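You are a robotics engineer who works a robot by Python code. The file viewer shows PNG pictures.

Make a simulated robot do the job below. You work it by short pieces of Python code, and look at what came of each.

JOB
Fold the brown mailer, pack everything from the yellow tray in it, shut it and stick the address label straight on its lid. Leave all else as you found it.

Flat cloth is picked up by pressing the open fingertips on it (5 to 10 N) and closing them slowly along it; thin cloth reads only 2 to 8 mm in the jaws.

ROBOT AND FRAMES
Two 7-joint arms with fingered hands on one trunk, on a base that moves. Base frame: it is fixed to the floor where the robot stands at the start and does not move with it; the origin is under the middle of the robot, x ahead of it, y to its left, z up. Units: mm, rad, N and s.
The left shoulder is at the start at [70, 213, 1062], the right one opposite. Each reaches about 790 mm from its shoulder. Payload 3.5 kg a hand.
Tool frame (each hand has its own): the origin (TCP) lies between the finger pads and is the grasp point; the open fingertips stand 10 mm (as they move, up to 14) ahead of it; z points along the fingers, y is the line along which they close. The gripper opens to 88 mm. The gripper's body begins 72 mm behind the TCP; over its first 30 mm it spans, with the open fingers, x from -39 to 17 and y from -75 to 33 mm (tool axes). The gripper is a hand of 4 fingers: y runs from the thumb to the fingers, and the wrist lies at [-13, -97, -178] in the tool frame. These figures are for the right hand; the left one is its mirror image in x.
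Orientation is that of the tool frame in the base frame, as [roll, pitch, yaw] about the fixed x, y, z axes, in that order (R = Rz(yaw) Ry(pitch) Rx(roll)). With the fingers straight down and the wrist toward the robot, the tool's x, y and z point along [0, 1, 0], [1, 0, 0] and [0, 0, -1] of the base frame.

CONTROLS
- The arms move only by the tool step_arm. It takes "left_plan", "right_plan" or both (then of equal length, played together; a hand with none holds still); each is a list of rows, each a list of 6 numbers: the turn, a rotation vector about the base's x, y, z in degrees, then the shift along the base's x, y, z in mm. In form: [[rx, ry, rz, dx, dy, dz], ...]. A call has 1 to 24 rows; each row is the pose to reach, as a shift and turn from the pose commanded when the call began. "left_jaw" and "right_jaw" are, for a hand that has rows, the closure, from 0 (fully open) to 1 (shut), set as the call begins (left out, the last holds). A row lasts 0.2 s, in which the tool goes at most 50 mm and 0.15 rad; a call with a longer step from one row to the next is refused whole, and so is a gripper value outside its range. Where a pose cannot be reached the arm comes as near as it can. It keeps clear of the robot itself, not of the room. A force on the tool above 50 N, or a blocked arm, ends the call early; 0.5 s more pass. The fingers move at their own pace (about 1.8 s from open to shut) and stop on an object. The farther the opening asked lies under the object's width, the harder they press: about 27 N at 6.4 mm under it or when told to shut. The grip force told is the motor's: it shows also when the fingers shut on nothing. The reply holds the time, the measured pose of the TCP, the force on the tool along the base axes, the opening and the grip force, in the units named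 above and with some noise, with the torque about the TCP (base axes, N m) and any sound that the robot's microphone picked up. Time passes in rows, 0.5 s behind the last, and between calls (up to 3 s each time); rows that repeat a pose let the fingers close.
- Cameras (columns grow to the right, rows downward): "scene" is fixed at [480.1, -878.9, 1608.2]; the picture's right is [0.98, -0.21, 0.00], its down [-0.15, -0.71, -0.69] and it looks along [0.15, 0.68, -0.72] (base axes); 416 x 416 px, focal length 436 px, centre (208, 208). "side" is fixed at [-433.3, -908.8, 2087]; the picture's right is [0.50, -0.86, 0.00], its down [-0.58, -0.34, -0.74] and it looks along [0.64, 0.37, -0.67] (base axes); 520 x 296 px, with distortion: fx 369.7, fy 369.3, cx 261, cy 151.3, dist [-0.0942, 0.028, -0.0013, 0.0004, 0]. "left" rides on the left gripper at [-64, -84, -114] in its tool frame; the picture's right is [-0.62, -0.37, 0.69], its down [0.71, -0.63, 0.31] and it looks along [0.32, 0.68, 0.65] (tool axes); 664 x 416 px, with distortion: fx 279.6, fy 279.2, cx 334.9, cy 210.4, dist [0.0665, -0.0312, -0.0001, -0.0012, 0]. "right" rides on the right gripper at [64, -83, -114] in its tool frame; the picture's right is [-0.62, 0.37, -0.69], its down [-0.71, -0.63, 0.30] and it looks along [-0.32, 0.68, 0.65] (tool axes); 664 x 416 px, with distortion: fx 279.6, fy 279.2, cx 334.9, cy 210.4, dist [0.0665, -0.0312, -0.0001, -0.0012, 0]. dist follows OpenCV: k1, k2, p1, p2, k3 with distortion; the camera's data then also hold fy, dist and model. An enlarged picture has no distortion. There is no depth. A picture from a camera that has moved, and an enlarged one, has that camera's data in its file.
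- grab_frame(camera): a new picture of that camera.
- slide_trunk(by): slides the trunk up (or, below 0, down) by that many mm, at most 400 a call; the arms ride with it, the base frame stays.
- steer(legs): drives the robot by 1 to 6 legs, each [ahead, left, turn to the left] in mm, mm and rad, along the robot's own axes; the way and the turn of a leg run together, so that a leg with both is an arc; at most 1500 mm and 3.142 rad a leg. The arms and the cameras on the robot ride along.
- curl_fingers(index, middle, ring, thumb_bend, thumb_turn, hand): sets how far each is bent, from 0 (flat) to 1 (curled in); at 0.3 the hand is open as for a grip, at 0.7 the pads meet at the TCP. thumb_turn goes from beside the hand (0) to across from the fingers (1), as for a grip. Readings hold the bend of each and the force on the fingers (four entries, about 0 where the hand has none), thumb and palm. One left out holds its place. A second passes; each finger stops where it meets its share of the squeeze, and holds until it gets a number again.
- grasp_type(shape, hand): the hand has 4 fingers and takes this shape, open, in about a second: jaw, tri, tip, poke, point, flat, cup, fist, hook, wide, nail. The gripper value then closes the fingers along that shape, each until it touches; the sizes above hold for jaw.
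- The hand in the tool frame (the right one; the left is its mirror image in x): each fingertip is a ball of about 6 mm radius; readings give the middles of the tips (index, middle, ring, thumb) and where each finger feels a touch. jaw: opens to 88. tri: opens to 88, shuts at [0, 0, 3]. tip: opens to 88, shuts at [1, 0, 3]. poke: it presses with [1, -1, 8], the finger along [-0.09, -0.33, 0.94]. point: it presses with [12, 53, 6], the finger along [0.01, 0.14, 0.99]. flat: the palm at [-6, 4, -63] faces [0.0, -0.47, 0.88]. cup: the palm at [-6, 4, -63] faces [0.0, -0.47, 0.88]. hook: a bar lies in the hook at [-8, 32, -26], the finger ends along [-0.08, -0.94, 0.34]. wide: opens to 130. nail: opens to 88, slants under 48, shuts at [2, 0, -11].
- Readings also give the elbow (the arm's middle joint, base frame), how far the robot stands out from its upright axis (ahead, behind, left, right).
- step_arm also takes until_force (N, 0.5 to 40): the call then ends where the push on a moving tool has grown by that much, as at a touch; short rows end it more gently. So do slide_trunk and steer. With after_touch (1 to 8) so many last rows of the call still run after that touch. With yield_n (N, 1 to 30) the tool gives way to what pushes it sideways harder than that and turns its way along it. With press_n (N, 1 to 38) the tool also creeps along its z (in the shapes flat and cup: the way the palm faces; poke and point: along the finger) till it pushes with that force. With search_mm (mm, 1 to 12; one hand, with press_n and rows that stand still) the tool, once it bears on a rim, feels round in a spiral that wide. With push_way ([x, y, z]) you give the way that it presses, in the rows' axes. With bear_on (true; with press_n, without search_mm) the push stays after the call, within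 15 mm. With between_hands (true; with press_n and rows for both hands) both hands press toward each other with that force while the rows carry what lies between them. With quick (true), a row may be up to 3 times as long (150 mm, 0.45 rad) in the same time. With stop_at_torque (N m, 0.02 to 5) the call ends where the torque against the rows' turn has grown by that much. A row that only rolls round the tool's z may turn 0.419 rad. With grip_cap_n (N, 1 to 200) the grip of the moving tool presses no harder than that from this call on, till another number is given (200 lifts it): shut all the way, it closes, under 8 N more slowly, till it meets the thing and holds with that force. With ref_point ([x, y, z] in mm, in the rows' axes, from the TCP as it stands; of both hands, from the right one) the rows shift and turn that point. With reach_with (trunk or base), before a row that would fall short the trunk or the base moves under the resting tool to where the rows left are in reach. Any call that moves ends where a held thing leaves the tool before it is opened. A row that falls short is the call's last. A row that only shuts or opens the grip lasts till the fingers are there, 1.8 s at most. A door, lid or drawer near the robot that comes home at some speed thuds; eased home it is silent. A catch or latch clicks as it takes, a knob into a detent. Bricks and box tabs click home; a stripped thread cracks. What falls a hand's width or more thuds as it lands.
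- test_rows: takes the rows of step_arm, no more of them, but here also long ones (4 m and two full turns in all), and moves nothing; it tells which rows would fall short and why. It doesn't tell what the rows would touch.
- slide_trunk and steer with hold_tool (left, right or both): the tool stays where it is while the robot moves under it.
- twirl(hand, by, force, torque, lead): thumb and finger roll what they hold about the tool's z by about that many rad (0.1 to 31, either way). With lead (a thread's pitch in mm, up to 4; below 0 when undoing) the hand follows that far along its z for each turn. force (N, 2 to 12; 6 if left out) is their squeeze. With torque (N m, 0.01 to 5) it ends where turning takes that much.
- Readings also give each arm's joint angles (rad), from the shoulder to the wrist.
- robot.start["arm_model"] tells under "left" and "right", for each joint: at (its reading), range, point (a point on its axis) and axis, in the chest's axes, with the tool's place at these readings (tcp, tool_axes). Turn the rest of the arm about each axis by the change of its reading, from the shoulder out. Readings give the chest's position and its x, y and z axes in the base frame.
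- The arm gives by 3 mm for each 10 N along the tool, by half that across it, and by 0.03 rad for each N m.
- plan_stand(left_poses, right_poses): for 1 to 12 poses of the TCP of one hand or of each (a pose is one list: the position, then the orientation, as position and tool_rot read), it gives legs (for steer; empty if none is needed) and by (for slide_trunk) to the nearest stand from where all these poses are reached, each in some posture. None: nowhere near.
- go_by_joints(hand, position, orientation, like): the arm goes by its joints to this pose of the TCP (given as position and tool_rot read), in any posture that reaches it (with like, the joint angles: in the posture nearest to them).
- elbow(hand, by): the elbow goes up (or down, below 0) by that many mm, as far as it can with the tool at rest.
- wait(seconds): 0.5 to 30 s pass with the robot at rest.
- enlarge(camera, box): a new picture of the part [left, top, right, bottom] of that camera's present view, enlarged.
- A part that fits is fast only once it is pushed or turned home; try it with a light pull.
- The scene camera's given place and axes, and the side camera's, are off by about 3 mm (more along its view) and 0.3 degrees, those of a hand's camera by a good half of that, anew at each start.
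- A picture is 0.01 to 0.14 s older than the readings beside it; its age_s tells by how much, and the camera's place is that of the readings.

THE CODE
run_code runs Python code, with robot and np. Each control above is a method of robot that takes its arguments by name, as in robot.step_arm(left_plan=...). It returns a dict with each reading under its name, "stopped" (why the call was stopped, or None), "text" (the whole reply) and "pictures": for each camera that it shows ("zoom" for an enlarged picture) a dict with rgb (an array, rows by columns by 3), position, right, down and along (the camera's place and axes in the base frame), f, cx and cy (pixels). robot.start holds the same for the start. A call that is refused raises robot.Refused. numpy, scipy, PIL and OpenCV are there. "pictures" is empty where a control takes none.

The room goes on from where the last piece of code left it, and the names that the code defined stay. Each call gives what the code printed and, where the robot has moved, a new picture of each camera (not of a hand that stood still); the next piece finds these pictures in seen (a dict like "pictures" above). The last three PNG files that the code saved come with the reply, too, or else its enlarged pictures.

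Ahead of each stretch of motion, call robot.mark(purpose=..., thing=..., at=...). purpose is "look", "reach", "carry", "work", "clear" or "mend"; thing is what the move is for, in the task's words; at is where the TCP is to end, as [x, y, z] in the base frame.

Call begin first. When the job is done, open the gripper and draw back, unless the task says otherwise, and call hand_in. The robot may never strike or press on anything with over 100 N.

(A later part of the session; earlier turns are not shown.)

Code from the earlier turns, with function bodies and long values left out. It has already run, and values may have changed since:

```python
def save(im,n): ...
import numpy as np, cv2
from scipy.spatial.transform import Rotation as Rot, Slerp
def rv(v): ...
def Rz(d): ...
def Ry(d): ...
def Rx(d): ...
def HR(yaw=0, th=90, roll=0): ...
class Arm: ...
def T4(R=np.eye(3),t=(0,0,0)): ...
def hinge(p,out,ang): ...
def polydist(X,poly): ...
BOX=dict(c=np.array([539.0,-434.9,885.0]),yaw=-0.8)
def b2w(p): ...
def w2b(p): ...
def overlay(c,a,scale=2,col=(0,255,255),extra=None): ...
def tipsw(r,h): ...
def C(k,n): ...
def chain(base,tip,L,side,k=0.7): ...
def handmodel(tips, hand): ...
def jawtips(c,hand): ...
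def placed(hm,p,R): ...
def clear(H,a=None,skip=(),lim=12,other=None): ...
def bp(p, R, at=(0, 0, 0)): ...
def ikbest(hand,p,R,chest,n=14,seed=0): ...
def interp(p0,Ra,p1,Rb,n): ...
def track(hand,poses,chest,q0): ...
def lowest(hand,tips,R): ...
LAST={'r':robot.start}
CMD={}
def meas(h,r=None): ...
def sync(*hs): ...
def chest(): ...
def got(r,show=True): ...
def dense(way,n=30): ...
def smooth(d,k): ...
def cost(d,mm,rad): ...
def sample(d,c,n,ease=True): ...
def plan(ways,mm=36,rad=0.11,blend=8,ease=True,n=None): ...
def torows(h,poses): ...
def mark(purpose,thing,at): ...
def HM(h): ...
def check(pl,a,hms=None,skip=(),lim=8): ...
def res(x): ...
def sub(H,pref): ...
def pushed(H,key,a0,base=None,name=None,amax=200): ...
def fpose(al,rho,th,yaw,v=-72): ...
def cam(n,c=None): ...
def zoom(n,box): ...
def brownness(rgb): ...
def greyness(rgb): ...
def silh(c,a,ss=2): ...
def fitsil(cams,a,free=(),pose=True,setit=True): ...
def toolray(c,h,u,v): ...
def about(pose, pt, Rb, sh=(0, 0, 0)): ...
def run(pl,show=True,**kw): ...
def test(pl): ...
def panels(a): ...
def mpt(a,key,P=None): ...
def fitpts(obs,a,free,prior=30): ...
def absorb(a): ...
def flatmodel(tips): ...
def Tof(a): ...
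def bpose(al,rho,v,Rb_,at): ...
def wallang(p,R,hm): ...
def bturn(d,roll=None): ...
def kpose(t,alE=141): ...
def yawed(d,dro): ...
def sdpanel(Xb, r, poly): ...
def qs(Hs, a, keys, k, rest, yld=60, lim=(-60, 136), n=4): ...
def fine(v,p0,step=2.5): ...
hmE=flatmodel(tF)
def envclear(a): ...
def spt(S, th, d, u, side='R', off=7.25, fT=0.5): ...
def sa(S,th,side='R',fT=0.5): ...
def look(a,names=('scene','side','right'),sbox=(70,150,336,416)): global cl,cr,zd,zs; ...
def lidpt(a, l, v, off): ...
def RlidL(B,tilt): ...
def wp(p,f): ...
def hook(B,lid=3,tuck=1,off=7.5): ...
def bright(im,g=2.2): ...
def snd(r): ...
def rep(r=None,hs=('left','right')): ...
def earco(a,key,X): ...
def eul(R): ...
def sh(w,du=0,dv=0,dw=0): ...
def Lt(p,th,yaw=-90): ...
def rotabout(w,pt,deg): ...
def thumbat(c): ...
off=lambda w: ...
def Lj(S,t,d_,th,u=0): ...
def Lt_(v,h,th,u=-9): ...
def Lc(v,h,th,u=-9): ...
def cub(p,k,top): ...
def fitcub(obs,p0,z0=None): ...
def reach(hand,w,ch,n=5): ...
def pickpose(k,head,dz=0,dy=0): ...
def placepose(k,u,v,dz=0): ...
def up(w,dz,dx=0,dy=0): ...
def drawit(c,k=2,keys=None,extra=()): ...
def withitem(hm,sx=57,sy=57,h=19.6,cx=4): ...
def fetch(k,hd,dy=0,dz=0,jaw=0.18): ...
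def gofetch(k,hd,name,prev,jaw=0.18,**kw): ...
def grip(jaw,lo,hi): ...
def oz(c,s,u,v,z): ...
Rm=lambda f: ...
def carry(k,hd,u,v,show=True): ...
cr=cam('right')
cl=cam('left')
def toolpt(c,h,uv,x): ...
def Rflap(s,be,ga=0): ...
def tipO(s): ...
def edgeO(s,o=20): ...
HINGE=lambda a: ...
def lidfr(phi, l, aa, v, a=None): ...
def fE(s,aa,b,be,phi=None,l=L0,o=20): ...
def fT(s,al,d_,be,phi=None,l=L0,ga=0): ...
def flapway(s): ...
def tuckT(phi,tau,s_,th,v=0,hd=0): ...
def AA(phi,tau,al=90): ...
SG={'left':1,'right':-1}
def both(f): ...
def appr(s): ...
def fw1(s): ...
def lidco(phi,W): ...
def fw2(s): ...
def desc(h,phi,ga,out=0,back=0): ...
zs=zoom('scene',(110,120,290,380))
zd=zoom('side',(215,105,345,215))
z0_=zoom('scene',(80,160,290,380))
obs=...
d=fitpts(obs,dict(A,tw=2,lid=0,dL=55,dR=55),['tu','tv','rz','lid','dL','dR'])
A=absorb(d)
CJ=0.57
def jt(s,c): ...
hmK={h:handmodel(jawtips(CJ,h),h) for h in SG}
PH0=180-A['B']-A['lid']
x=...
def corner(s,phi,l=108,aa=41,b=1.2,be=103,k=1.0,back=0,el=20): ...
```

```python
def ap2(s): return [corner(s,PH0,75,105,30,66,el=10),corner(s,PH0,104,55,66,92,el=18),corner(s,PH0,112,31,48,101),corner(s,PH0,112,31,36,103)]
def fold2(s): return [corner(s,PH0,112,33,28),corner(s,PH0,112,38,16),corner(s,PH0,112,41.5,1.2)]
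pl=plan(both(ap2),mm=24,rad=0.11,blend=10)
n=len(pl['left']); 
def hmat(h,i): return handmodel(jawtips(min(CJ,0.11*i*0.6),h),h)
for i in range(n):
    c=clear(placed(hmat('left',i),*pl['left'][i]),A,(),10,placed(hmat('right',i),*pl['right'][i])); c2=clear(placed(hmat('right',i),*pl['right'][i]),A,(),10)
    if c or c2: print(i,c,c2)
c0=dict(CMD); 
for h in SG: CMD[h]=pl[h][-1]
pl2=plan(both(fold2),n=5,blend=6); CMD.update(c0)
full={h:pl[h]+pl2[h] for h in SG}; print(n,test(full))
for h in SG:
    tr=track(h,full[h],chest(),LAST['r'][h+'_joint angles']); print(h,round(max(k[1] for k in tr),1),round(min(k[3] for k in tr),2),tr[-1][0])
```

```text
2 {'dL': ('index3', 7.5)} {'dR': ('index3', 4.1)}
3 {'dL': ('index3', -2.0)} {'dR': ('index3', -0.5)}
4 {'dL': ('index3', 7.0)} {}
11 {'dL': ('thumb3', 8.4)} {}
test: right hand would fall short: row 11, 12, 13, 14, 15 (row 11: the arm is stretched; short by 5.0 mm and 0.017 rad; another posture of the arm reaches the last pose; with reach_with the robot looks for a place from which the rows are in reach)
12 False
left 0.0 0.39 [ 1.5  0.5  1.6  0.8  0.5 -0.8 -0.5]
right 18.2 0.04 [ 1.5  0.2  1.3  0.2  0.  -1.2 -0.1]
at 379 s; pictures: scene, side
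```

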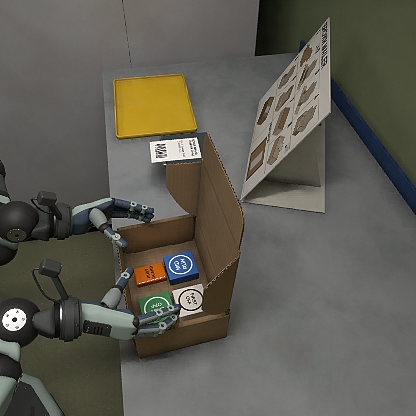

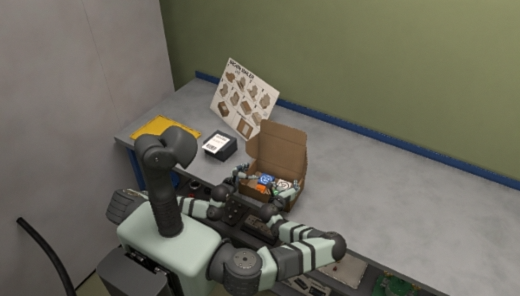

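```python
def corner(s,phi,l=108,aa=41,b=1.2,be=103,k=1.0,back=0,el=20,pre=0):
    Rl=Rx(s*el)@Rflap(s,be)
    return bp(lidfr(phi,l,aa,s*(107.6+b))+[back,0,0],Ry(-(90-phi)*k-pre)@Rl,jt(s,CJ)[3])
def ap2(s): return [corner(s,PH0,62,128,22,56,el=8),corner(s,PH0,92,85,62,78,el=15,pre=3),corner(s,PH0,109,42,58,88,pre=6),corner(s,PH0,110,31,38,90,pre=6)]
def fold2(s): return [corner(s,PH0,110,33,28,92,pre=6),corner(s,PH0,110,38,16,97,pre=6),corner(s,PH0,110,42,1.2,103,pre=6)]
pl=plan(both(ap2),mm=24,rad=0.11,blend=10); n=len(pl['left'])
for i in range(n):
    c=clear(placed(hmat('left',i),*pl['left'][i]),A,(),10,placed(hmat('right',i),*pl['right'][i])); c2=clear(placed(hmat('right',i),*pl['right'][i]),A,(),10)
    if c or c2: print(i,c,c2)
c0=dict(CMD)
for h in SG: CMD[h]=pl[h][-1]
pl2=plan(both(fold2),n=6,blend=6); CMD.update(c0)
full={h:pl[h]+pl2[h] for h in SG}; print(n,test(full))
for w in pl2['right']: print([lidco(PH0,w[0]+w[1]@t).tolist() for t in jt(-1,CJ)])
for h in SG:
    tr=track(h,full[h],chest(),LAST['r'][h+'_joint angles']); print(h,round(max(k[1] for k in tr),1),round(min(k[3] for k in tr),2),tr[-1][0])
```

```text
test: every row is in reach
11 True
[[119.2, -16.5, 26.0], [106.0, -18.3, 30.3], [94.0, -19.7, 37.9], [110.0, 32.7, 29.5]]
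[[118.6, -14.3, 18.2], [105.4, -16.1, 22.5], [93.3, -17.6, 30.1], [110.0, 34.9, 23.5]]
[[117.8, -11.6, 9.8], [104.6, -13.4, 14.1], [92.5, -15.0, 21.7], [110.0, 37.5, 17.2]]
[[117.0, -9.4, 1.2], [103.8, -11.1, 5.6], [91.7, -12.9, 13.1], [110.0, 39.4, 10.8]]
[[116.3, -7.7, -5.9], [103.1, -9.4, -1.5], [91.1, -11.2, 6.0], [110.0, 40.9, 5.4]]
[[115.8, -6.3, -11.5], [102.6, -8.0, -7.2], [90.5, -9.9, 0.4], [110.0, 42.0, 1.2]]
left 0.0 0.33 [ 1.5  0.6  1.6  0.9  0.4 -0.7 -0.5]
right 0.0 0.39 [ 1.5  0.3  1.2  0.4 -0.1 -1.1 -0.1]
at 381 s; pictures: scene, side
```

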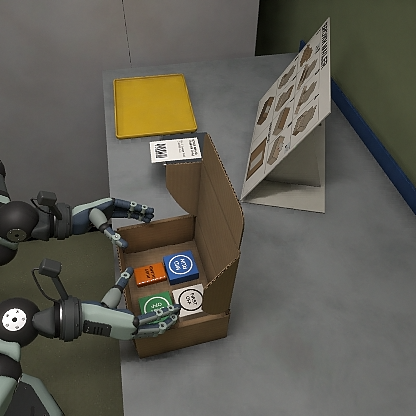

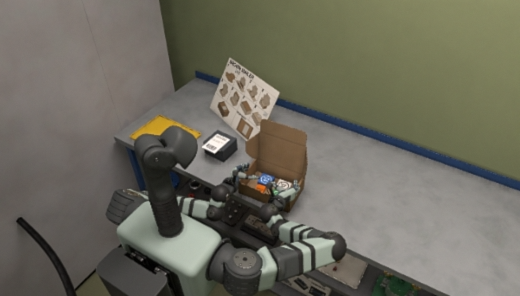

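```python
def fold2(s): return [corner(s,PH0,110,31.5,28,92,pre=6),corner(s,PH0,110,36,15,97,pre=6),corner(s,PH0,110,41,1.2,103,pre=6)]
mark('mend','dust flaps and lid of the mailer, gripped anew at the corners',pl2['right'][-1][0])
r=run(pl,left_jaw=CJ,right_jaw=CJ)
if r['ok']:
    pl2=plan(both(fold2),n=6,blend=6); r=run(pl2)
print(r.get('left_touch'),r.get('right_touch'),r['left_fingertips'],r['right_fingertips'])
A.update(dL=99,dR=99)
look(A,('scene','left','right'),(80,130,300,380))
```

```text
t 384.1 stopped: None | []
  left box [ 85.  146.2 187.4] rpy [176.   70.   89.2] F [-0.1  0.6 -0.5] w 38.1 ff [0.0, 0.0, 0.0, 0.0, 0.0, 0.1] q [1.28, 0.74, 1.93, 1.12, 0.45, -0.38, -0.65]
  right box [  83.6 -147.4  186.3] rpy [176.  -70.   96.8] F [0.  0.  0.5] w 37.8 ff [0.0, 0.1, 0.0, 0.1, 0.0, 0.0] q [1.55, 0.6, 1.19, 0.85, -0.17, -0.68, -0.14]
t 385.8 stopped: None | []
  left box [ 72.7 105.7 186.4] rpy [-171.4   69.7   88.9] F [ 0.1  0.9 -0.7] w 38.4 ff [0.0, 0.0, 0.1, 0.0, 1.6, 0.0] q [1.42, 0.56, 1.78, 0.84, 0.57, -0.66, -0.69]
  right box [  75.1 -105.5  185.8] rpy [-171.4  -69.7   97.3] F [ 0.9 -0.8  0. ] w 38.1 ff [0.1, 0.0, 0.0, 0.0, 1.6, 0.0] q [1.51, 0.37, 1.22, 0.49, -0.13, -1.04, -0.12]
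[None, None, None, [-2.3, -29.1, 9.5]] [None, None, None, [1.3, -27.5, 9.2]] [[-4.9, 25.5, 2.8], [8.9, 24.7, 2.5], [23.0, 26.0, 0.7], [1.0, -26.2, 2.1]] [[5.5, 24.4, 3.2], [-9.6, 24.5, 2.9], [-23.6, 24.8, -0.3], [-0.5, -26.2, 2.3]]
at 386 s; pictures: scene, right, left, side, a.png, b.png, c.png
```

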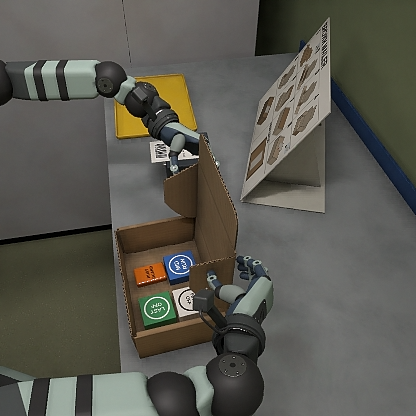

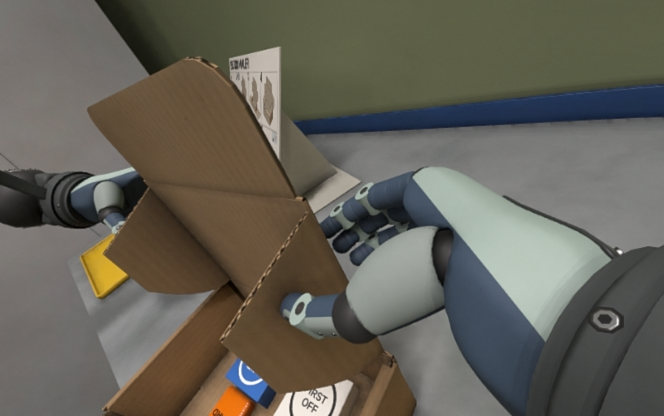

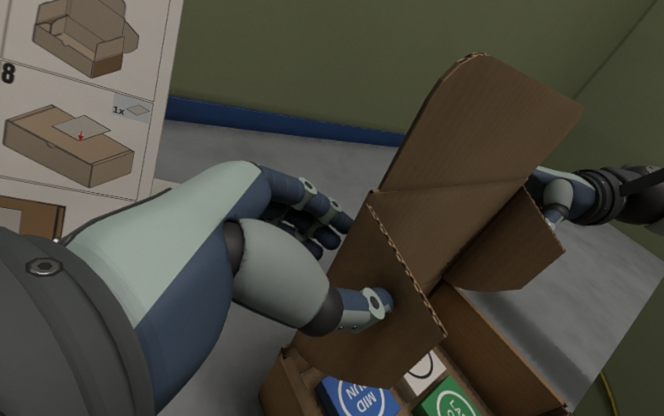

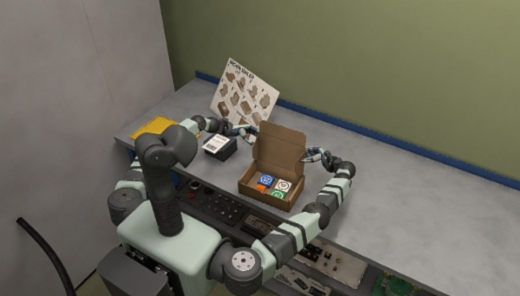

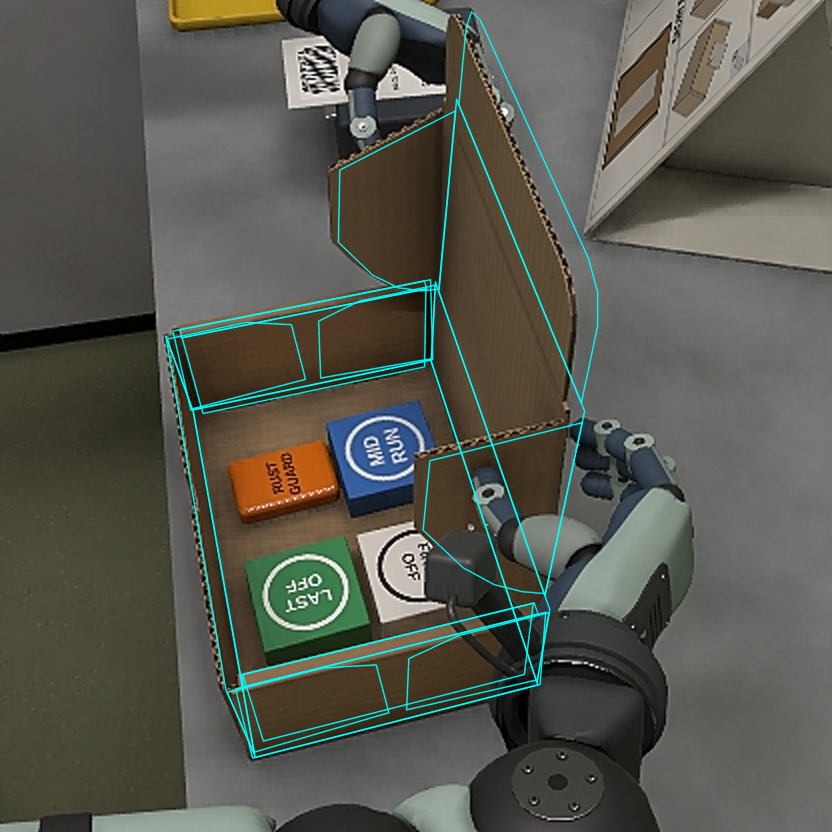

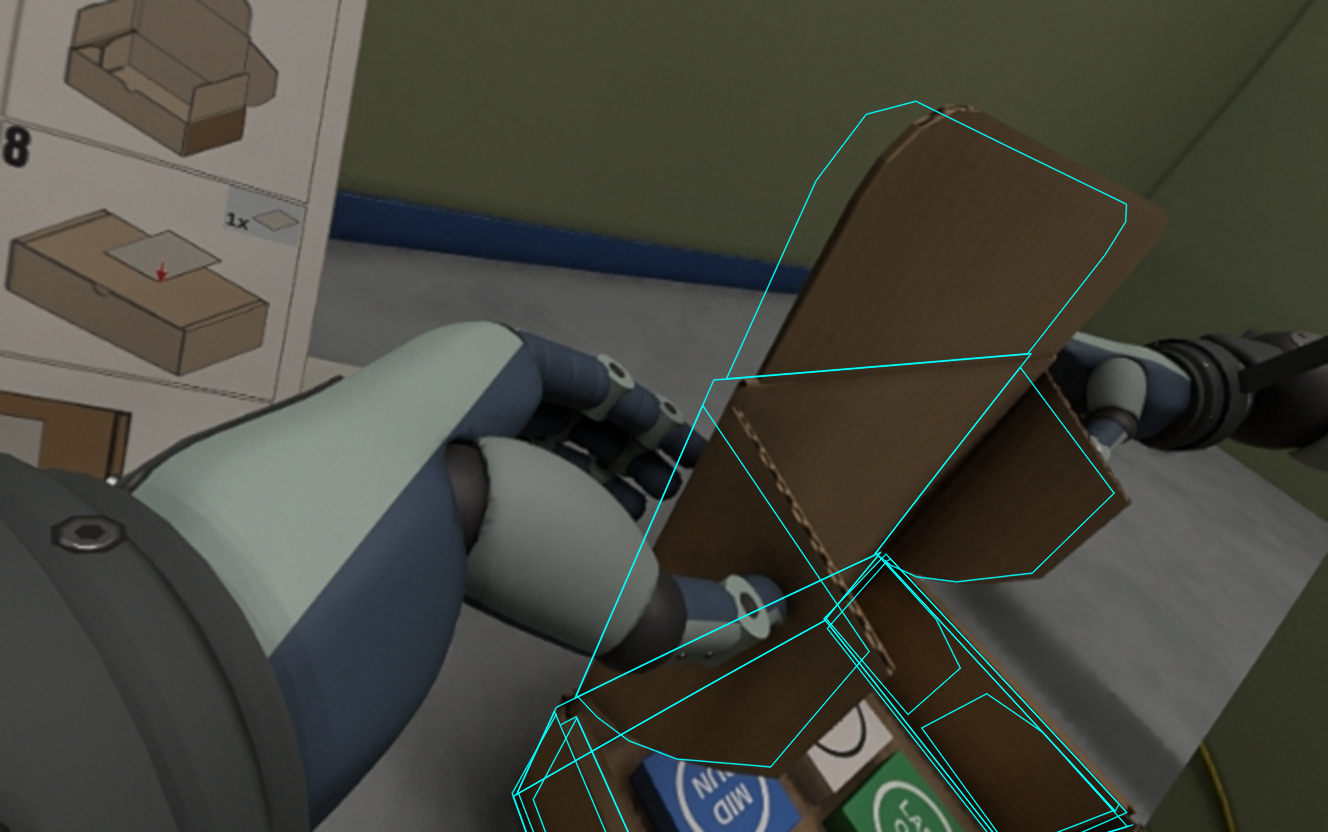

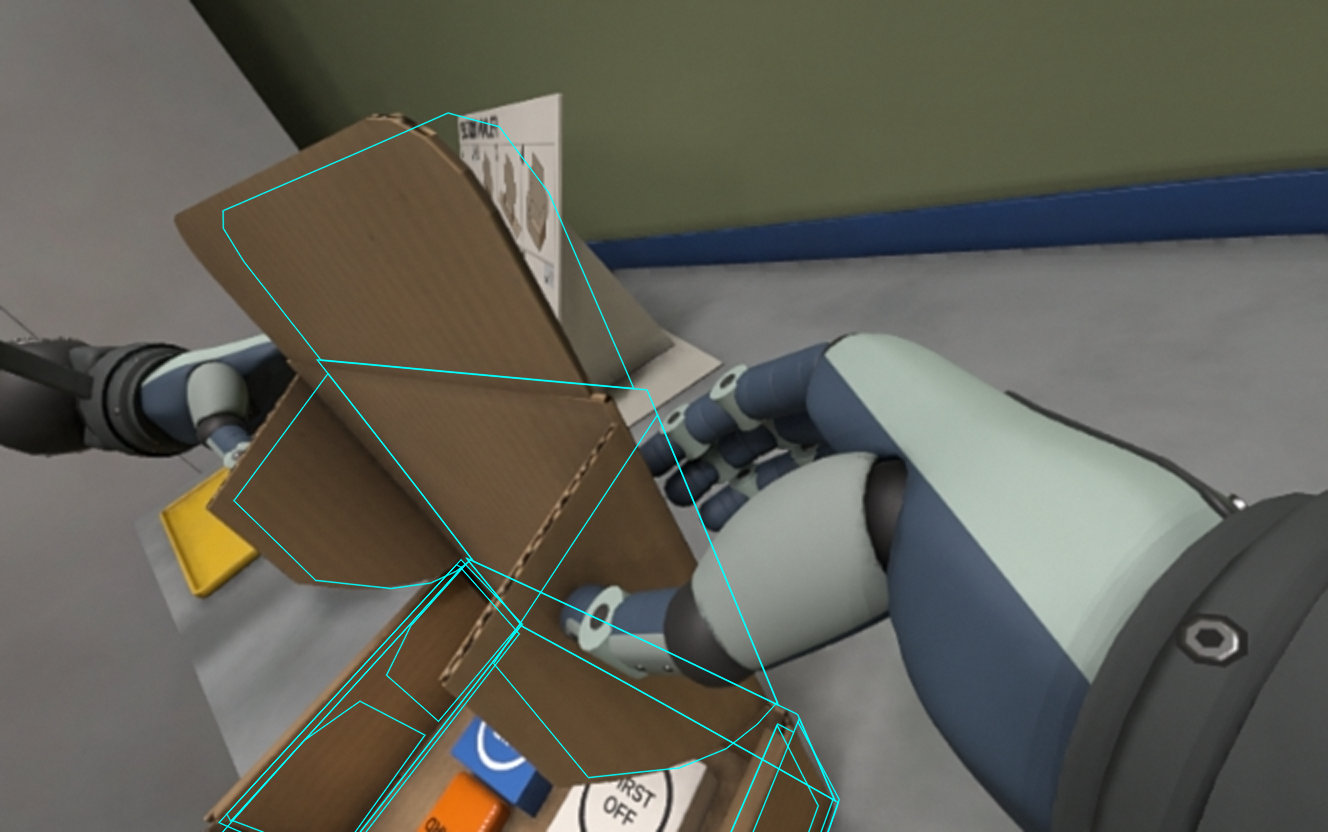

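```python
def dn(s): return [corner(s,85,109,41,pre=5),corner(s,72,107,41,pre=3),corner(s,60,105,41,pre=2,back=2),corner(s,48,104,41,pre=1,back=4),corner(s,36,104,41,pre=0,back=6)]
pl=plan(both(dn),mm=11,rad=0.085,blend=8); print(len(pl['left']))
print(clear(placed(hmK['left'],*pl['left'][-1]),AA(36,0,99),('lid','dL'),20))
if test(pl):
    mark('work','lid of the mailer, with the dust flaps inside',pl['right'][-1][0])
    r=run(pl)
print(r.get('left_touch'),r.get('right_touch'))
A.update(lid=180-A['B']-36)
look(A,('scene','left','right'),(80,160,290,380))
```

```text
11
{'SL': ('thumb3', 19.3), 'TL': ('thumb3', 19.2), 'IL': ('thumb3', 19.2)}
test: every row is in reach
t 389.2 stopped: None | []
  left box [ -6.2 104.5 123.1] rpy [116.7  33.5  27.3] F [-0.7  1.4  0.1] w 37.7 ff [0.7, 0.0, 0.0, 0.0, 1.3, 0.0] q [0.91, 0.79, 1.88, 1.36, -0.21, -0.57, -1.35]
  right box [  -8.3 -104.4  121.8] rpy [117.1 -33.6 158.9] F [ 0.4 -1.2  2.4] w 37.1 ff [2.0, 0.0, 0.1, 0.1, 1.5, 0.0] q [1.24, 0.65, 1.18, 1.01, -0.88, -0.64, -0.78]
[[-4.9, 18.6, 4.5], None, None, [-3.3, -28.0, 10.0]] [[4.2, 20.7, 3.9], None, None, [1.9, -27.2, 9.2]]
at 389 s; pictures: scene, right, left, side, a.png, b.png, c.png
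```

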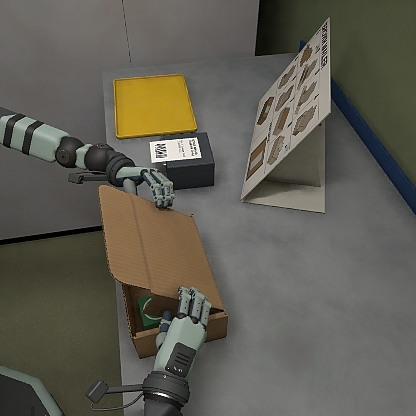

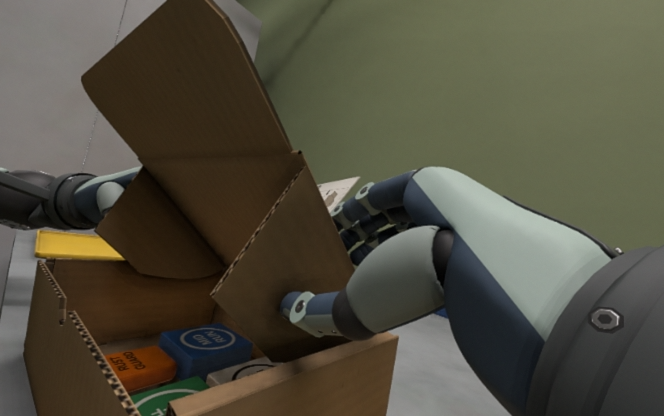

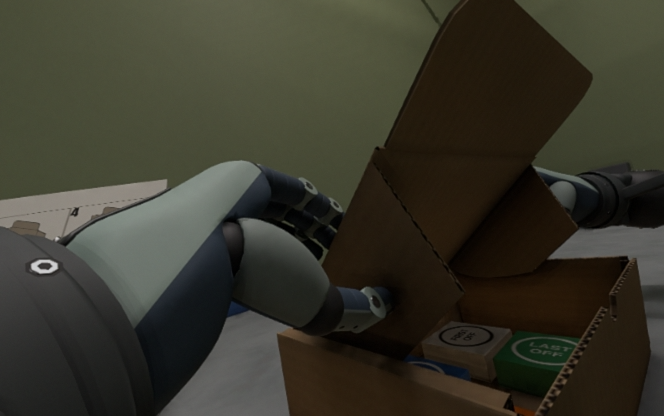

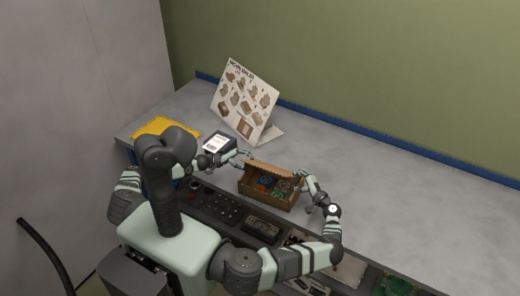

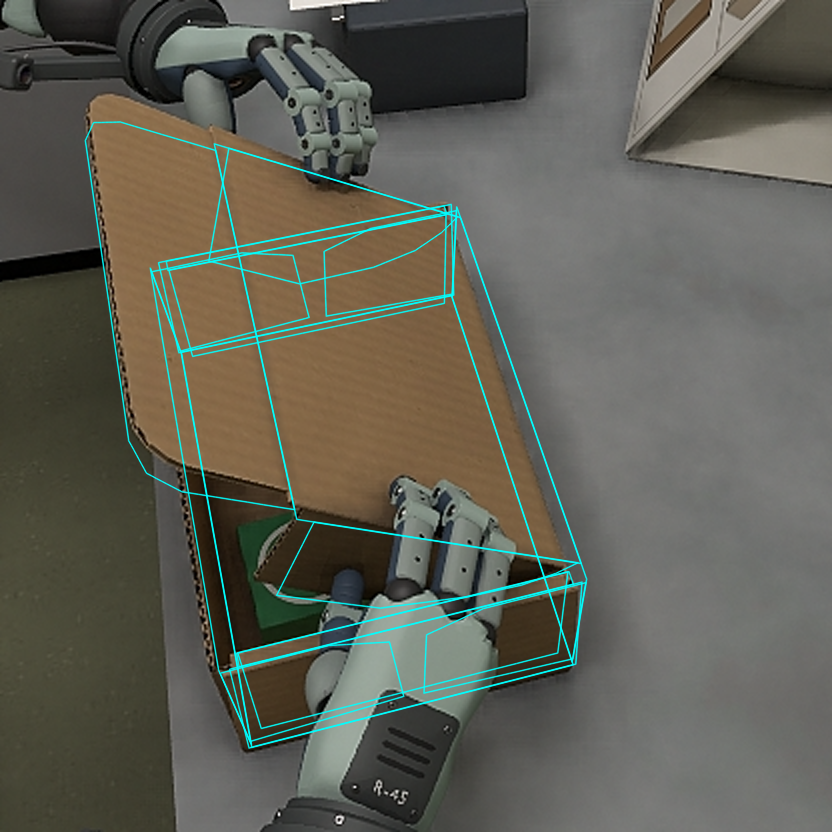

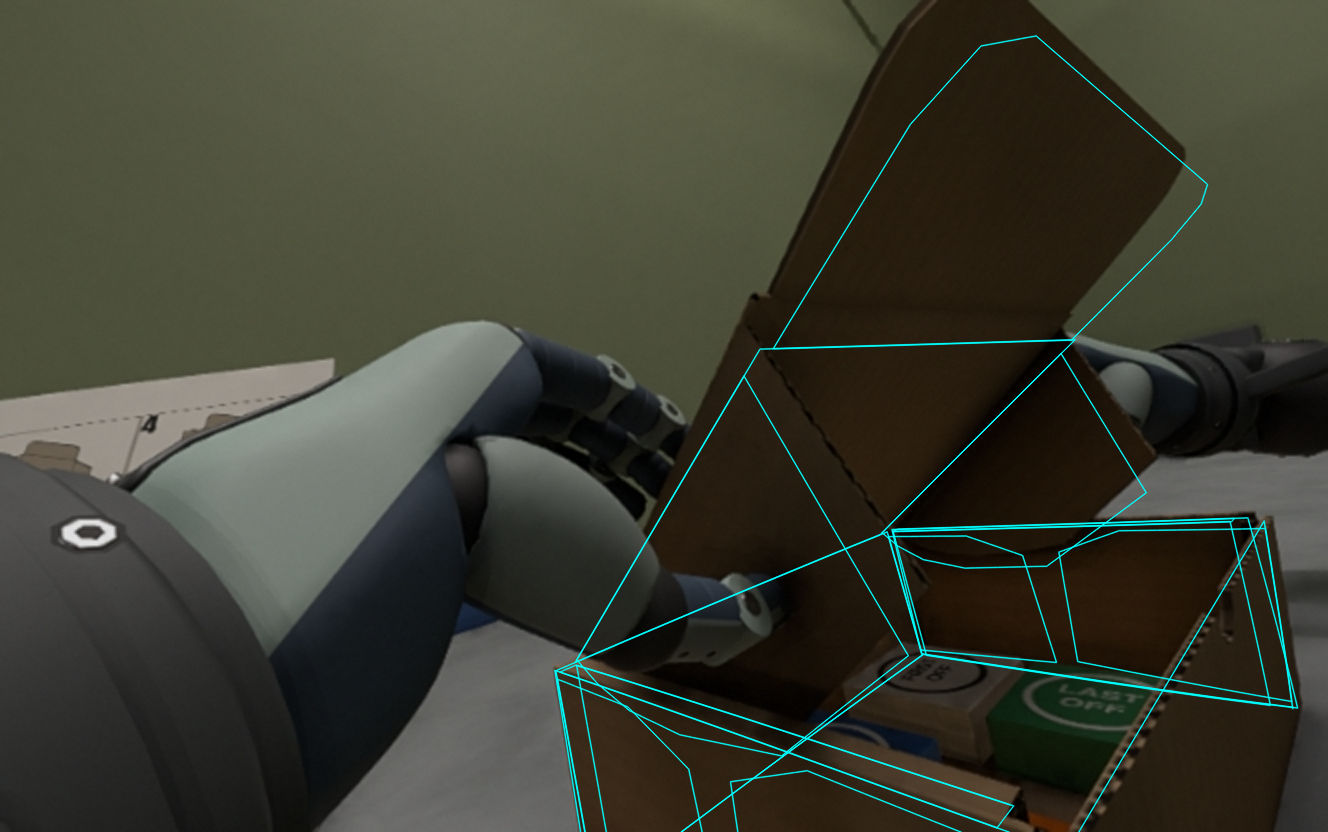

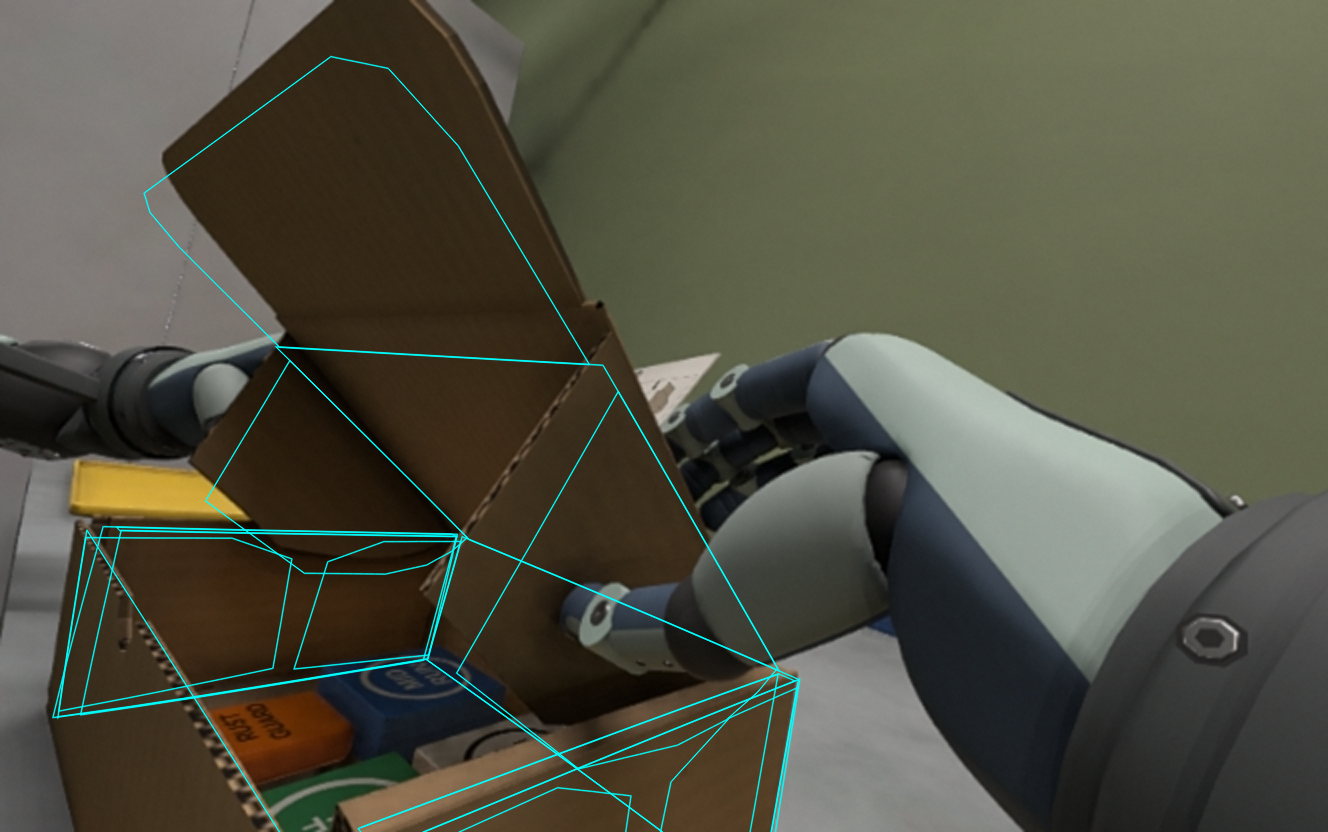

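```python
obs=[(cl,2,(753,297),('lid',2)),(cl,2,(928,580),('dL',5)),(cl,2,(1071,314),('lid',3)),(cl,2,(557,669),('SL',2)),(cl,2,(1299,708),('SR',0)),(cr,2,(602,303),('lid',3)),(cr,2,(423,590),('dR',5)),(cr,2,(191,462),('dL',5)),(cr,2,(52,716),('SL',0)),(cr,2,(799,674),('SR',2)),(zs,2,(212,127),('lid',2)),(zs,2,(290,508),('lid',3)),(zs,2,(246,750),('SR',0)),(zs,2,(573,668),('SR',1)),(zs,2,(446,205),('lid',1)),(zs,2,(563,565),('lid',0)),(cr,2,(163,155),('tuck',4)),(cl,2,(1185,150),('tuck',5))]
d=fitpts(obs,dict(A,tw=2),['tu','tv','rz','tw','B','lid','dL','dR','tuck'])
d.pop('tw'); A=absorb(d); A['tw']=0; print('phi',180-A['B']-A['lid'])
phi=180-A['B']-A['lid']
for h in SG: print(h,[lidco(phi,t).tolist() for t in tipsw(LAST['r'],h)],w2b(tipsw(LAST['r'],h)).round(0).tolist())
```

```text
{'tu': -0.9, 'tv': -0.4, 'rz': -0.1, 'tw': 1.1, 'B': 93.5, 'lid': 45.1, 'dL': 100.4, 'dR': 107.3, 'tuck': 1.3}
res mm [0.4, 1.7, 0.3, 1.0, 1.4, 3.1, 0.5, 2.5, 0.7, 1.0, 1.1, 1.9, 1.1, 1.9, 8.0, 1.6, 0.4, 1.7]
BOX {'c': array([ 514.2, -409.8,  881. ]), 'yaw': 3.0}
phi 41.4
left [[94.6, -8.4, -12.6], [82.1, -10.3, -7.1], [69.6, -13.1, -0.9], [89.5, 39.8, 0.1]] [[7.0, 95.0, 143.0], [17.0, 101.0, 136.0], [29.0, 107.0, 130.0], [-21.0, 108.0, 103.0]]
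right [[95.3, -7.4, -13.6], [81.6, -7.9, -8.2], [69.7, -10.0, -0.5], [90.7, 41.4, -1.4]] [[6.0, -94.0, 142.0], [16.0, -99.0, 134.0], [26.0, -107.0, 127.0], [-23.0, -106.0, 103.0]]
at 389 s; pictures: none, as the robot has not moved
```

```python
A.update(dL=90,dR=90)
CL=0.85; hmL85=handmodel(jawtips(CL,'left'),'left'); iL=jawtips(CL,'left')[0]
def onlid(phi,l,v,hd,th,roll,off=7.3): return bp(lidfr(phi,l,-off,v),HR(hd,th,roll),iL)
for hd,th,roll in [(-90,75,10),(-90,75,-5),(-80,70,0),(-70,70,0),(-90,62,0),(-90,85,10)]:
    o=[]
    for phi in (41,35,20):
        w=onlid(phi,58,66,hd,th,roll); H=placed(hmL85,*w); m=~np.char.startswith(H[2],'index3')
        o.append((reach('left',w,chest(),3),clear((H[0][m],H[1][m],H[2][m]),AA(phi,0 if phi>30 else 107),(),12)))
    print(hd,th,roll,[(None if a_ is None else float(a_),b_) for a_,b_ in o])
print([round(float(v),1) for v in np.degrees(Rot.from_matrix(HR(-90,75,0)@ (Rz(-BOX['yaw'])@CMD['left'][1]).T).as_rotvec())])
print(hmE[0][hmE[2]=='middle1'][0],hmE[0][hmE[2]=='middle2'][0],hmE[0][hmE[2]=='middle3'][[0,-1]],hmE[0][hmE[2]=='index2'][0],hmE[0][hmE[2]=='index3'][[0,-1]],hmE[0][hmE[2]=='thumb3'][-1])
```

```text
-90 75 10 [(0.67, {'lid': ('thumb3', -0.6), 'dL': ('thumb3', 6.9)}), (0.68, {'lid': ('thumb3', -1.5), 'dL': ('thumb3', 6.8)}), (0.69, {'lid': ('thumb3', -3.6), 'dL': ('thumb3', 6.4)})]
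-90 75 -5 [(None, {'lid': ('thumb3', -2.8), 'dL': ('thumb3', 6.6)}), (None, {'lid': ('thumb3', -3.6), 'dL': ('thumb3', 6.4)}), (0.31, {'lid': ('thumb3', -5.4), 'dL': ('thumb3', 5.7)})]
-80 70 0 [(0.72, {'lid': ('thumb3', -6.5), 'dL': ('thumb2', 1.1)}), (0.73, {'lid': ('thumb3', -7.1), 'dL': ('thumb2', 1.4)}), (0.74, {'lid': ('thumb3', -7.0), 'dL': ('thumb3', 2.2)})]
-70 70 0 [(0.76, {'lid': ('thumb3', -7.8), 'dL': ('thumb2', -1.4)}), (0.77, {'lid': ('thumb3', -7.8), 'dL': ('thumb2', -0.9)}), (0.77, {'lid': ('thumb3', -7.7), 'dL': ('thumb2', 0.8)})]
-90 62 0 [(0.22, {'lid': ('thumb3', -6.2), 'dL': ('thumb2', 1.5)}), (0.26, {'lid': ('thumb3', -7.4), 'dL': ('thumb2', 1.0)}), (0.38, {'lid': ('thumb3', -7.9), 'dL': ('thumb2', 0.0)})]
-90 85 10 [(0.6, {'lid': ('thumb3', 2.2), 'dL': ('thumb3', 10.1)}), (0.6, {'lid': ('thumb3', 1.6), 'dL': ('thumb3', 10.1)}), (0.61, {'lid': ('thumb3', 0.3), 'dL': ('thumb3', 9.6)})]
[53.1, -21.3, -36.3]
[-10.  27. -66.] [ -9.4  61.3 -39.2] [[ -9.1  79.3 -25.1]
 [ -8.9  89.6 -17.1]] [  8.8  62.3 -49.2] [[  9.3  76.8 -34. ]
 [  9.5  82.5 -23.5]] [ 80.    8.8 -53.2]
at 389 s; pictures: none, as the robot has not moved
```

```python
iK=np.array(LAST['r']['left_fingertips'][0]); hmLk=HM('left'); hmRk=HM('right')
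p0,Ra=CMD['left']; Rb=Rz(BOX['yaw'])@HR(-90,84,10); tipA=p0+Ra@iK
cA=lidco(41.4,tipA); print(cA)
rowsL=[]; phs=[]
N=12
for i in range(1,N+1):
    f=i/N; f=f-0.2*np.sin(2*np.pi*f)/(2*np.pi)
    R=interp(p0,Ra,p0,Rb,100)[max(0,int(round(f*100))-1)][1]
    ph=41.4-6.4*f; g=max(0,(f-0.15)/0.85)
    tip=b2w(lidfr(ph,cA[0]+(58-cA[0])*g,cA[1]+(-7-cA[1])*f,107.6+cA[2]+(68-107.6-cA[2])*g**1.3))
    rowsL.append((tip-R@iK,R)); phs.append(ph)
pR,RR=CMD['right']; ex=Rz(BOX['yaw'])
# right: out to the side, then toward the front of the tuck flap
fmR=np.array([-8.9,89.6,-17.1]); FDf=np.array([0,np.sin(np.radians(52)),np.cos(np.radians(52))]); FNf=np.array([0,-FDf[2],FDf[1]])
def tuckE(phi,tau,th,v=50,o=30,lift=0):
    g=np.radians(phi-tau); e=lidfr(phi,149,0,v)+69.5*np.array([-np.cos(g),0,np.sin(g)])
    return bp(e+[0,0,lift],HR(0,th),fmR-o*FDf+7.2*FNf)
wR=tuckE(35,0,40,lift=28)
offR=[(pR+ex@[0,-5,0.5],RR),(pR+ex@[0,-11,1],RR),(pR+ex@[0,-20,4],RR)]
CM=CMD['right']; CMD['right']=offR[-1]
mid=interp(*offR[-1],*wR,10)[3]; mid=(b2w((-150,-150,160)),mid[1])
rowsR=offR+plan({'right':[(pR+ex@[-15,-48,10],RR),mid]},n=N-3,blend=10)['right']; CMD['right']=CM
for i in range(N):
    al=max(90,100-4*i); print(i,lidco(phs[i],rowsL[i][0]+rowsL[i][1]@jt(1,CJ)[3]).tolist(),clear(placed(hmLk,*rowsL[i]),AA(phs[i],0,al),(),6),clear(placed(hmRk,*rowsR[i]),AA(phs[i],0,max(90,107-8*i-8)),(),6))
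pl={'left':rowsL,'right':rowsR}; print(test(pl))
def stepmax(h,v):
    v=[CMD[h]]+list(v); return max(np.linalg.norm(a_[0]-b_[0]) for a_,b_ in zip(v,v[1:])).round(1),max(np.linalg.norm(Rot.from_matrix(a_[1]@b_[1].T).as_rotvec()) for a_,b_ in zip(v,v[1:])).round(3)
print([stepmax(h,pl[h]) for h in pl])
for t,th in ((0,40),(20,34),(35,22),(50,13),(72,12)):
    w=tuckE(35,t,th); print(t,w2b(w[0]).round(0),reach('right',w,chest(),4),clear(placed(hmE,*w),AA(35,t),(),15,placed(hmLk,*rowsL[-1])))
```

```text
[ 93.1  -7.4 -11.8]
0 [87.4, 39.0, 5.8] {'lid': ('index3', 0.2), 'dL': ('thumb3', 4.4)} {'lid': ('index3', 2.7), 'dR': ('thumb3', 2.9)}
1 [86.7, 37.2, 9.8] {'lid': ('index3', 0.1), 'dL': ('middle3', 5.3)} {'lid': ('index3', 3.8), 'dR': ('thumb3', 3.5)}
2 [83.1, 34.7, 13.3] {'lid': ('index3', 0.1)} {}
3 [78.9, 31.3, 15.9] {'lid': ('index3', 0.1)} {}
4 [74.6, 27.3, 17.6] {'lid': ('index3', 0.0)} {}
5 [70.3, 22.4, 18.8] {'lid': ('index3', -0.0)} {}
6 [66.2, 17.0, 19.0] {'lid': ('index3', -0.0)} {}
7 [62.5, 11.8, 18.1] {'lid': ('index3', -0.1)} {}
8 [59.3, 6.3, 16.8] {'lid': ('index3', -0.1)} {}
9 [56.5, 1.2, 14.9] {'lid': ('index3', -0.1)} {}
10 [54.0, -3.2, 12.6] {'lid': ('index3', -0.2), 'dL': ('thumb3', 5.2)} {}
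11 [51.8, -7.7, 10.0] {'lid': ('index3', -0.2), 'dL': ('thumb3', 4.7)} {}
test: every row is in reach
True
[(np.float64(4.9), np.float64(0.136)), (np.float64(21.3), np.float64(0.079))]
0 [-124.   59.  133.] 0.15 {'tuck': ('ring2', -1.9)}
20 [-127.   59.  109.] 0.06 {'tuck': ('ring2', -1.9)}
35 [-115.   59.   91.] None {'tuck': ('ring2', -1.9)}
50 [-102.   59.   74.] 0.04 {'tuck': ('ring2', -1.9)}
72 [-89.  59.  51.] 0.04 {'tuck': ('ring2', -2.0)}
at 389 s; pictures: scene, side
```

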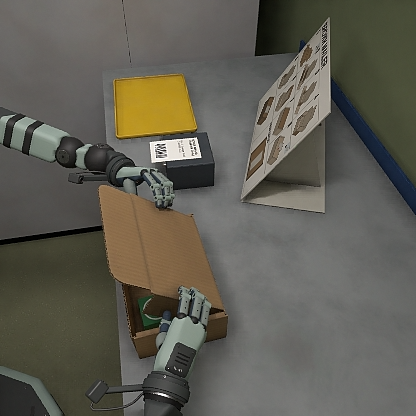

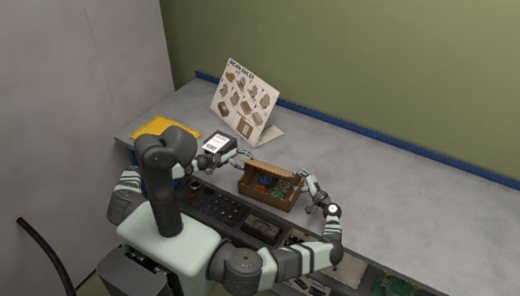

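```python
def Rtk(th,psi): return HR(0,th)@rv(-FNf*np.radians(psi))
def tuckE(phi,tau,th,v=50,o=30,lift=0,psi=0):
    g=np.radians(phi-tau); e=lidfr(phi,149,0,v)+69.5*np.array([-np.cos(g),0,np.sin(g)])
    return bp(e+[0,0,lift],Rtk(th,psi),fmR-o*FDf+7.2*FNf)
print((Rtk(40,25)@FDf).round(2))
ch0=chest()
for dz in (0,-100,-170):
    for psi in (0,20,35):
        print(dz,psi,[None if (x:=reach('right',tuckE(35,t,th,psi=psi),ch0+[0,0,dz],4)) is None else float(x) for t,th in ((0,40),(35,22),(50,13),(72,12),(100,35))],reach('left',rowsL[-1],ch0+[0,0,dz],3) if psi==0 else '')
```

```text
[0.9 0.4 0.2]
0 0 [0.15, None, 0.04, 0.04, 0.21] 0.64
0 20 [0.22, 0.09, 0.11, 0.16, 0.28] 
0 35 [0.33, 0.29, 0.23, 0.28, 0.59] 
-100 0 [0.13, None, None, None, 0.19] 0.65
-100 20 [0.22, 0.02, 0.02, 0.05, 0.14] 
-100 35 [0.21, 0.33, 0.22, 0.26, 0.48] 
-170 0 [0.11, 0.04, None, None, 0.22] 0.63
-170 20 [0.21, 0.13, 0.02, 0.02, 0.35] 
-170 35 [0.21, 0.26, 0.29, 0.3, 0.36]
at 389 s; pictures: none, as the robot has not moved
```

```python
import inspect
np.set_printoptions(precision=2,suppress=True,linewidth=160)
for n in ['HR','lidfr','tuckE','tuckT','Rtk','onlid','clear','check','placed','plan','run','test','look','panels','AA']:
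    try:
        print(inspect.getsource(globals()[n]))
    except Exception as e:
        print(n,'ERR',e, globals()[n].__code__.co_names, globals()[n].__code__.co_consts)
P=panels(A)
for k,v in P.items():
    print(k, np.round([w2b(x) for x in v],1).tolist() if np.abs(np.array(v)).max()>400 else np.round(v,1).tolist())
look(A,names=('scene','side','right','left'))
```

```text
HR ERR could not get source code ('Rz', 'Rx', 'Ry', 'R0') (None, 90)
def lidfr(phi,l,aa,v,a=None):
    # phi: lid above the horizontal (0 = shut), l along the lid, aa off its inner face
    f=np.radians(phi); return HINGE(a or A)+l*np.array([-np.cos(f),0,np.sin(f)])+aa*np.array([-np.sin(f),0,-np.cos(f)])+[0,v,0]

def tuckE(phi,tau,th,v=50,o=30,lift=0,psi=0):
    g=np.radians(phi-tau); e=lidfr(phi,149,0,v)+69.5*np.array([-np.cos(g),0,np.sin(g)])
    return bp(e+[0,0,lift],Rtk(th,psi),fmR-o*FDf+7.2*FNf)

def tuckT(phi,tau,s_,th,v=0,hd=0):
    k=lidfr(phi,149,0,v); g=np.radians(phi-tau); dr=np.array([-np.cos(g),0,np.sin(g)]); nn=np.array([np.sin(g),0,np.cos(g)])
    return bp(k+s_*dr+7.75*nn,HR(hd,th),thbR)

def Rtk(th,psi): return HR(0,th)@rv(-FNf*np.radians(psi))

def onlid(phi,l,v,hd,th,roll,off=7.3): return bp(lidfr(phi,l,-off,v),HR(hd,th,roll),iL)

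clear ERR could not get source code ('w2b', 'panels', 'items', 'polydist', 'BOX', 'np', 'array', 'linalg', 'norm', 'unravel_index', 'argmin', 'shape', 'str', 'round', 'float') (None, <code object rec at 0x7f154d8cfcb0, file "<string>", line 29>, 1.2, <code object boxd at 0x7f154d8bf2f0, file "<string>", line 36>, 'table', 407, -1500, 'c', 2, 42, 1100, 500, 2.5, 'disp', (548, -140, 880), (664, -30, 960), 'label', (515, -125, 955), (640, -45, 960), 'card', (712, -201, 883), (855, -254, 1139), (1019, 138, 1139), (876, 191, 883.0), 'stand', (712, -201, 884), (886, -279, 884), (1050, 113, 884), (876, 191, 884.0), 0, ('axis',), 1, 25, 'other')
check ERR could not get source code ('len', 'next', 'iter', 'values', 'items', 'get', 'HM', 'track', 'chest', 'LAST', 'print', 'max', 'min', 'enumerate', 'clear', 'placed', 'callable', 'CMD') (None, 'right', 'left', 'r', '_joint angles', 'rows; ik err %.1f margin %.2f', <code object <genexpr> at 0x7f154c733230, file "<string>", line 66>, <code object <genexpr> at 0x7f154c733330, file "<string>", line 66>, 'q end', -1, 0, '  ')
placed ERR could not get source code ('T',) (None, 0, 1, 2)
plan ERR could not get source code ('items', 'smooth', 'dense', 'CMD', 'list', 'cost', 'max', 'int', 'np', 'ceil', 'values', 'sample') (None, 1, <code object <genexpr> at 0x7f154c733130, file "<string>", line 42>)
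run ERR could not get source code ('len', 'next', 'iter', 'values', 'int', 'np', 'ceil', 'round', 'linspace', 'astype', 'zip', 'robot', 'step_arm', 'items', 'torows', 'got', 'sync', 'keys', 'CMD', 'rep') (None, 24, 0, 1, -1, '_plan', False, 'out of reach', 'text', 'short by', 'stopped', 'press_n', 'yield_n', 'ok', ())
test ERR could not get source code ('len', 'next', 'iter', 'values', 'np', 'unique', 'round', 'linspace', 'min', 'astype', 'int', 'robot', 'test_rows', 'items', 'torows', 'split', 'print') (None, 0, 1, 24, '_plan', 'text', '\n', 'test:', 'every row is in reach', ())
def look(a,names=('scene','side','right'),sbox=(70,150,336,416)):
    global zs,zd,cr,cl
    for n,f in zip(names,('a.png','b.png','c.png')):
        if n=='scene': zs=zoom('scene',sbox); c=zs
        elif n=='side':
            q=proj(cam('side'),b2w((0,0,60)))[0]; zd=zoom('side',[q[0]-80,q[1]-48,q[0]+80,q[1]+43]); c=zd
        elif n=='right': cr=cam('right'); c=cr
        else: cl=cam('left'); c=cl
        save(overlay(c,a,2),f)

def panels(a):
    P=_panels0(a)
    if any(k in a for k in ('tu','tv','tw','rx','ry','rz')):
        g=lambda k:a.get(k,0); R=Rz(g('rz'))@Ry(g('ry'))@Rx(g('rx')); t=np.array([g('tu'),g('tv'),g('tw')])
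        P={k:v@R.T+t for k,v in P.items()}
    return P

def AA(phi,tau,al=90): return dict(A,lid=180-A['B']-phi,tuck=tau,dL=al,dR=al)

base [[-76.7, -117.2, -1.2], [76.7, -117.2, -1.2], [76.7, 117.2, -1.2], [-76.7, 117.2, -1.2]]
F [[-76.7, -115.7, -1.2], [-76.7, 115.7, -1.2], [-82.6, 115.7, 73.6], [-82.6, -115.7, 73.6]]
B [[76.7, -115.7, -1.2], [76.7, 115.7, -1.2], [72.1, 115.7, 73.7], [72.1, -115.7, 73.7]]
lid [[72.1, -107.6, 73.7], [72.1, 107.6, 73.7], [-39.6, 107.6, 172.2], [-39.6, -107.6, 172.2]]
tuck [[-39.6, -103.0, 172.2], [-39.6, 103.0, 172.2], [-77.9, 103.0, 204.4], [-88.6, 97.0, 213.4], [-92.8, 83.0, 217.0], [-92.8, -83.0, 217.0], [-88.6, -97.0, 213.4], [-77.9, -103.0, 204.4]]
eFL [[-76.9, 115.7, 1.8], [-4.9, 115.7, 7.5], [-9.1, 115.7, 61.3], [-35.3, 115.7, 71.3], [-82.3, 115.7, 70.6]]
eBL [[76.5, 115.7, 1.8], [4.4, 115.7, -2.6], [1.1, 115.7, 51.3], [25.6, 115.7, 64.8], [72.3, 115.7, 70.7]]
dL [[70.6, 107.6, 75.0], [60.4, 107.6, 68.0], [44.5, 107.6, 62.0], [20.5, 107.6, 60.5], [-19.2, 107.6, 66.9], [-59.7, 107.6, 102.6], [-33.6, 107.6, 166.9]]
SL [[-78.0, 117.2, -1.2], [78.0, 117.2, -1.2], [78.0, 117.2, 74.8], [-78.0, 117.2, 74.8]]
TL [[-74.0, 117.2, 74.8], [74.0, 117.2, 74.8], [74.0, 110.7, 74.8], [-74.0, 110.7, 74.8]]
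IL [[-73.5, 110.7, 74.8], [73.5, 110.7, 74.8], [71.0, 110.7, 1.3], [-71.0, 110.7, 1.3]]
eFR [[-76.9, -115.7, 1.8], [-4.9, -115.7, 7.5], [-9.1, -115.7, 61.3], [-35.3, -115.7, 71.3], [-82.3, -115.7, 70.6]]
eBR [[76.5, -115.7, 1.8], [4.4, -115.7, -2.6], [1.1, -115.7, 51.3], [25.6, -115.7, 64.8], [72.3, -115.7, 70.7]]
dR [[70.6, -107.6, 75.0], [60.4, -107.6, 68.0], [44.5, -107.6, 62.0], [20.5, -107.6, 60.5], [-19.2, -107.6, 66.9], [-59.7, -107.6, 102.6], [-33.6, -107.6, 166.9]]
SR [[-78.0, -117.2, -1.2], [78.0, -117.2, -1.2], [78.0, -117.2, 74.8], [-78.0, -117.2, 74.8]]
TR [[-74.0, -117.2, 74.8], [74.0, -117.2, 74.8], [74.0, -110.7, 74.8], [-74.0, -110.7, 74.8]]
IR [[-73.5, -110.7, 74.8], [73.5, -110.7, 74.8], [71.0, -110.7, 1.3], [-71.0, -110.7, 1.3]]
at 389 s; pictures: a.png, b.png, c.png
```

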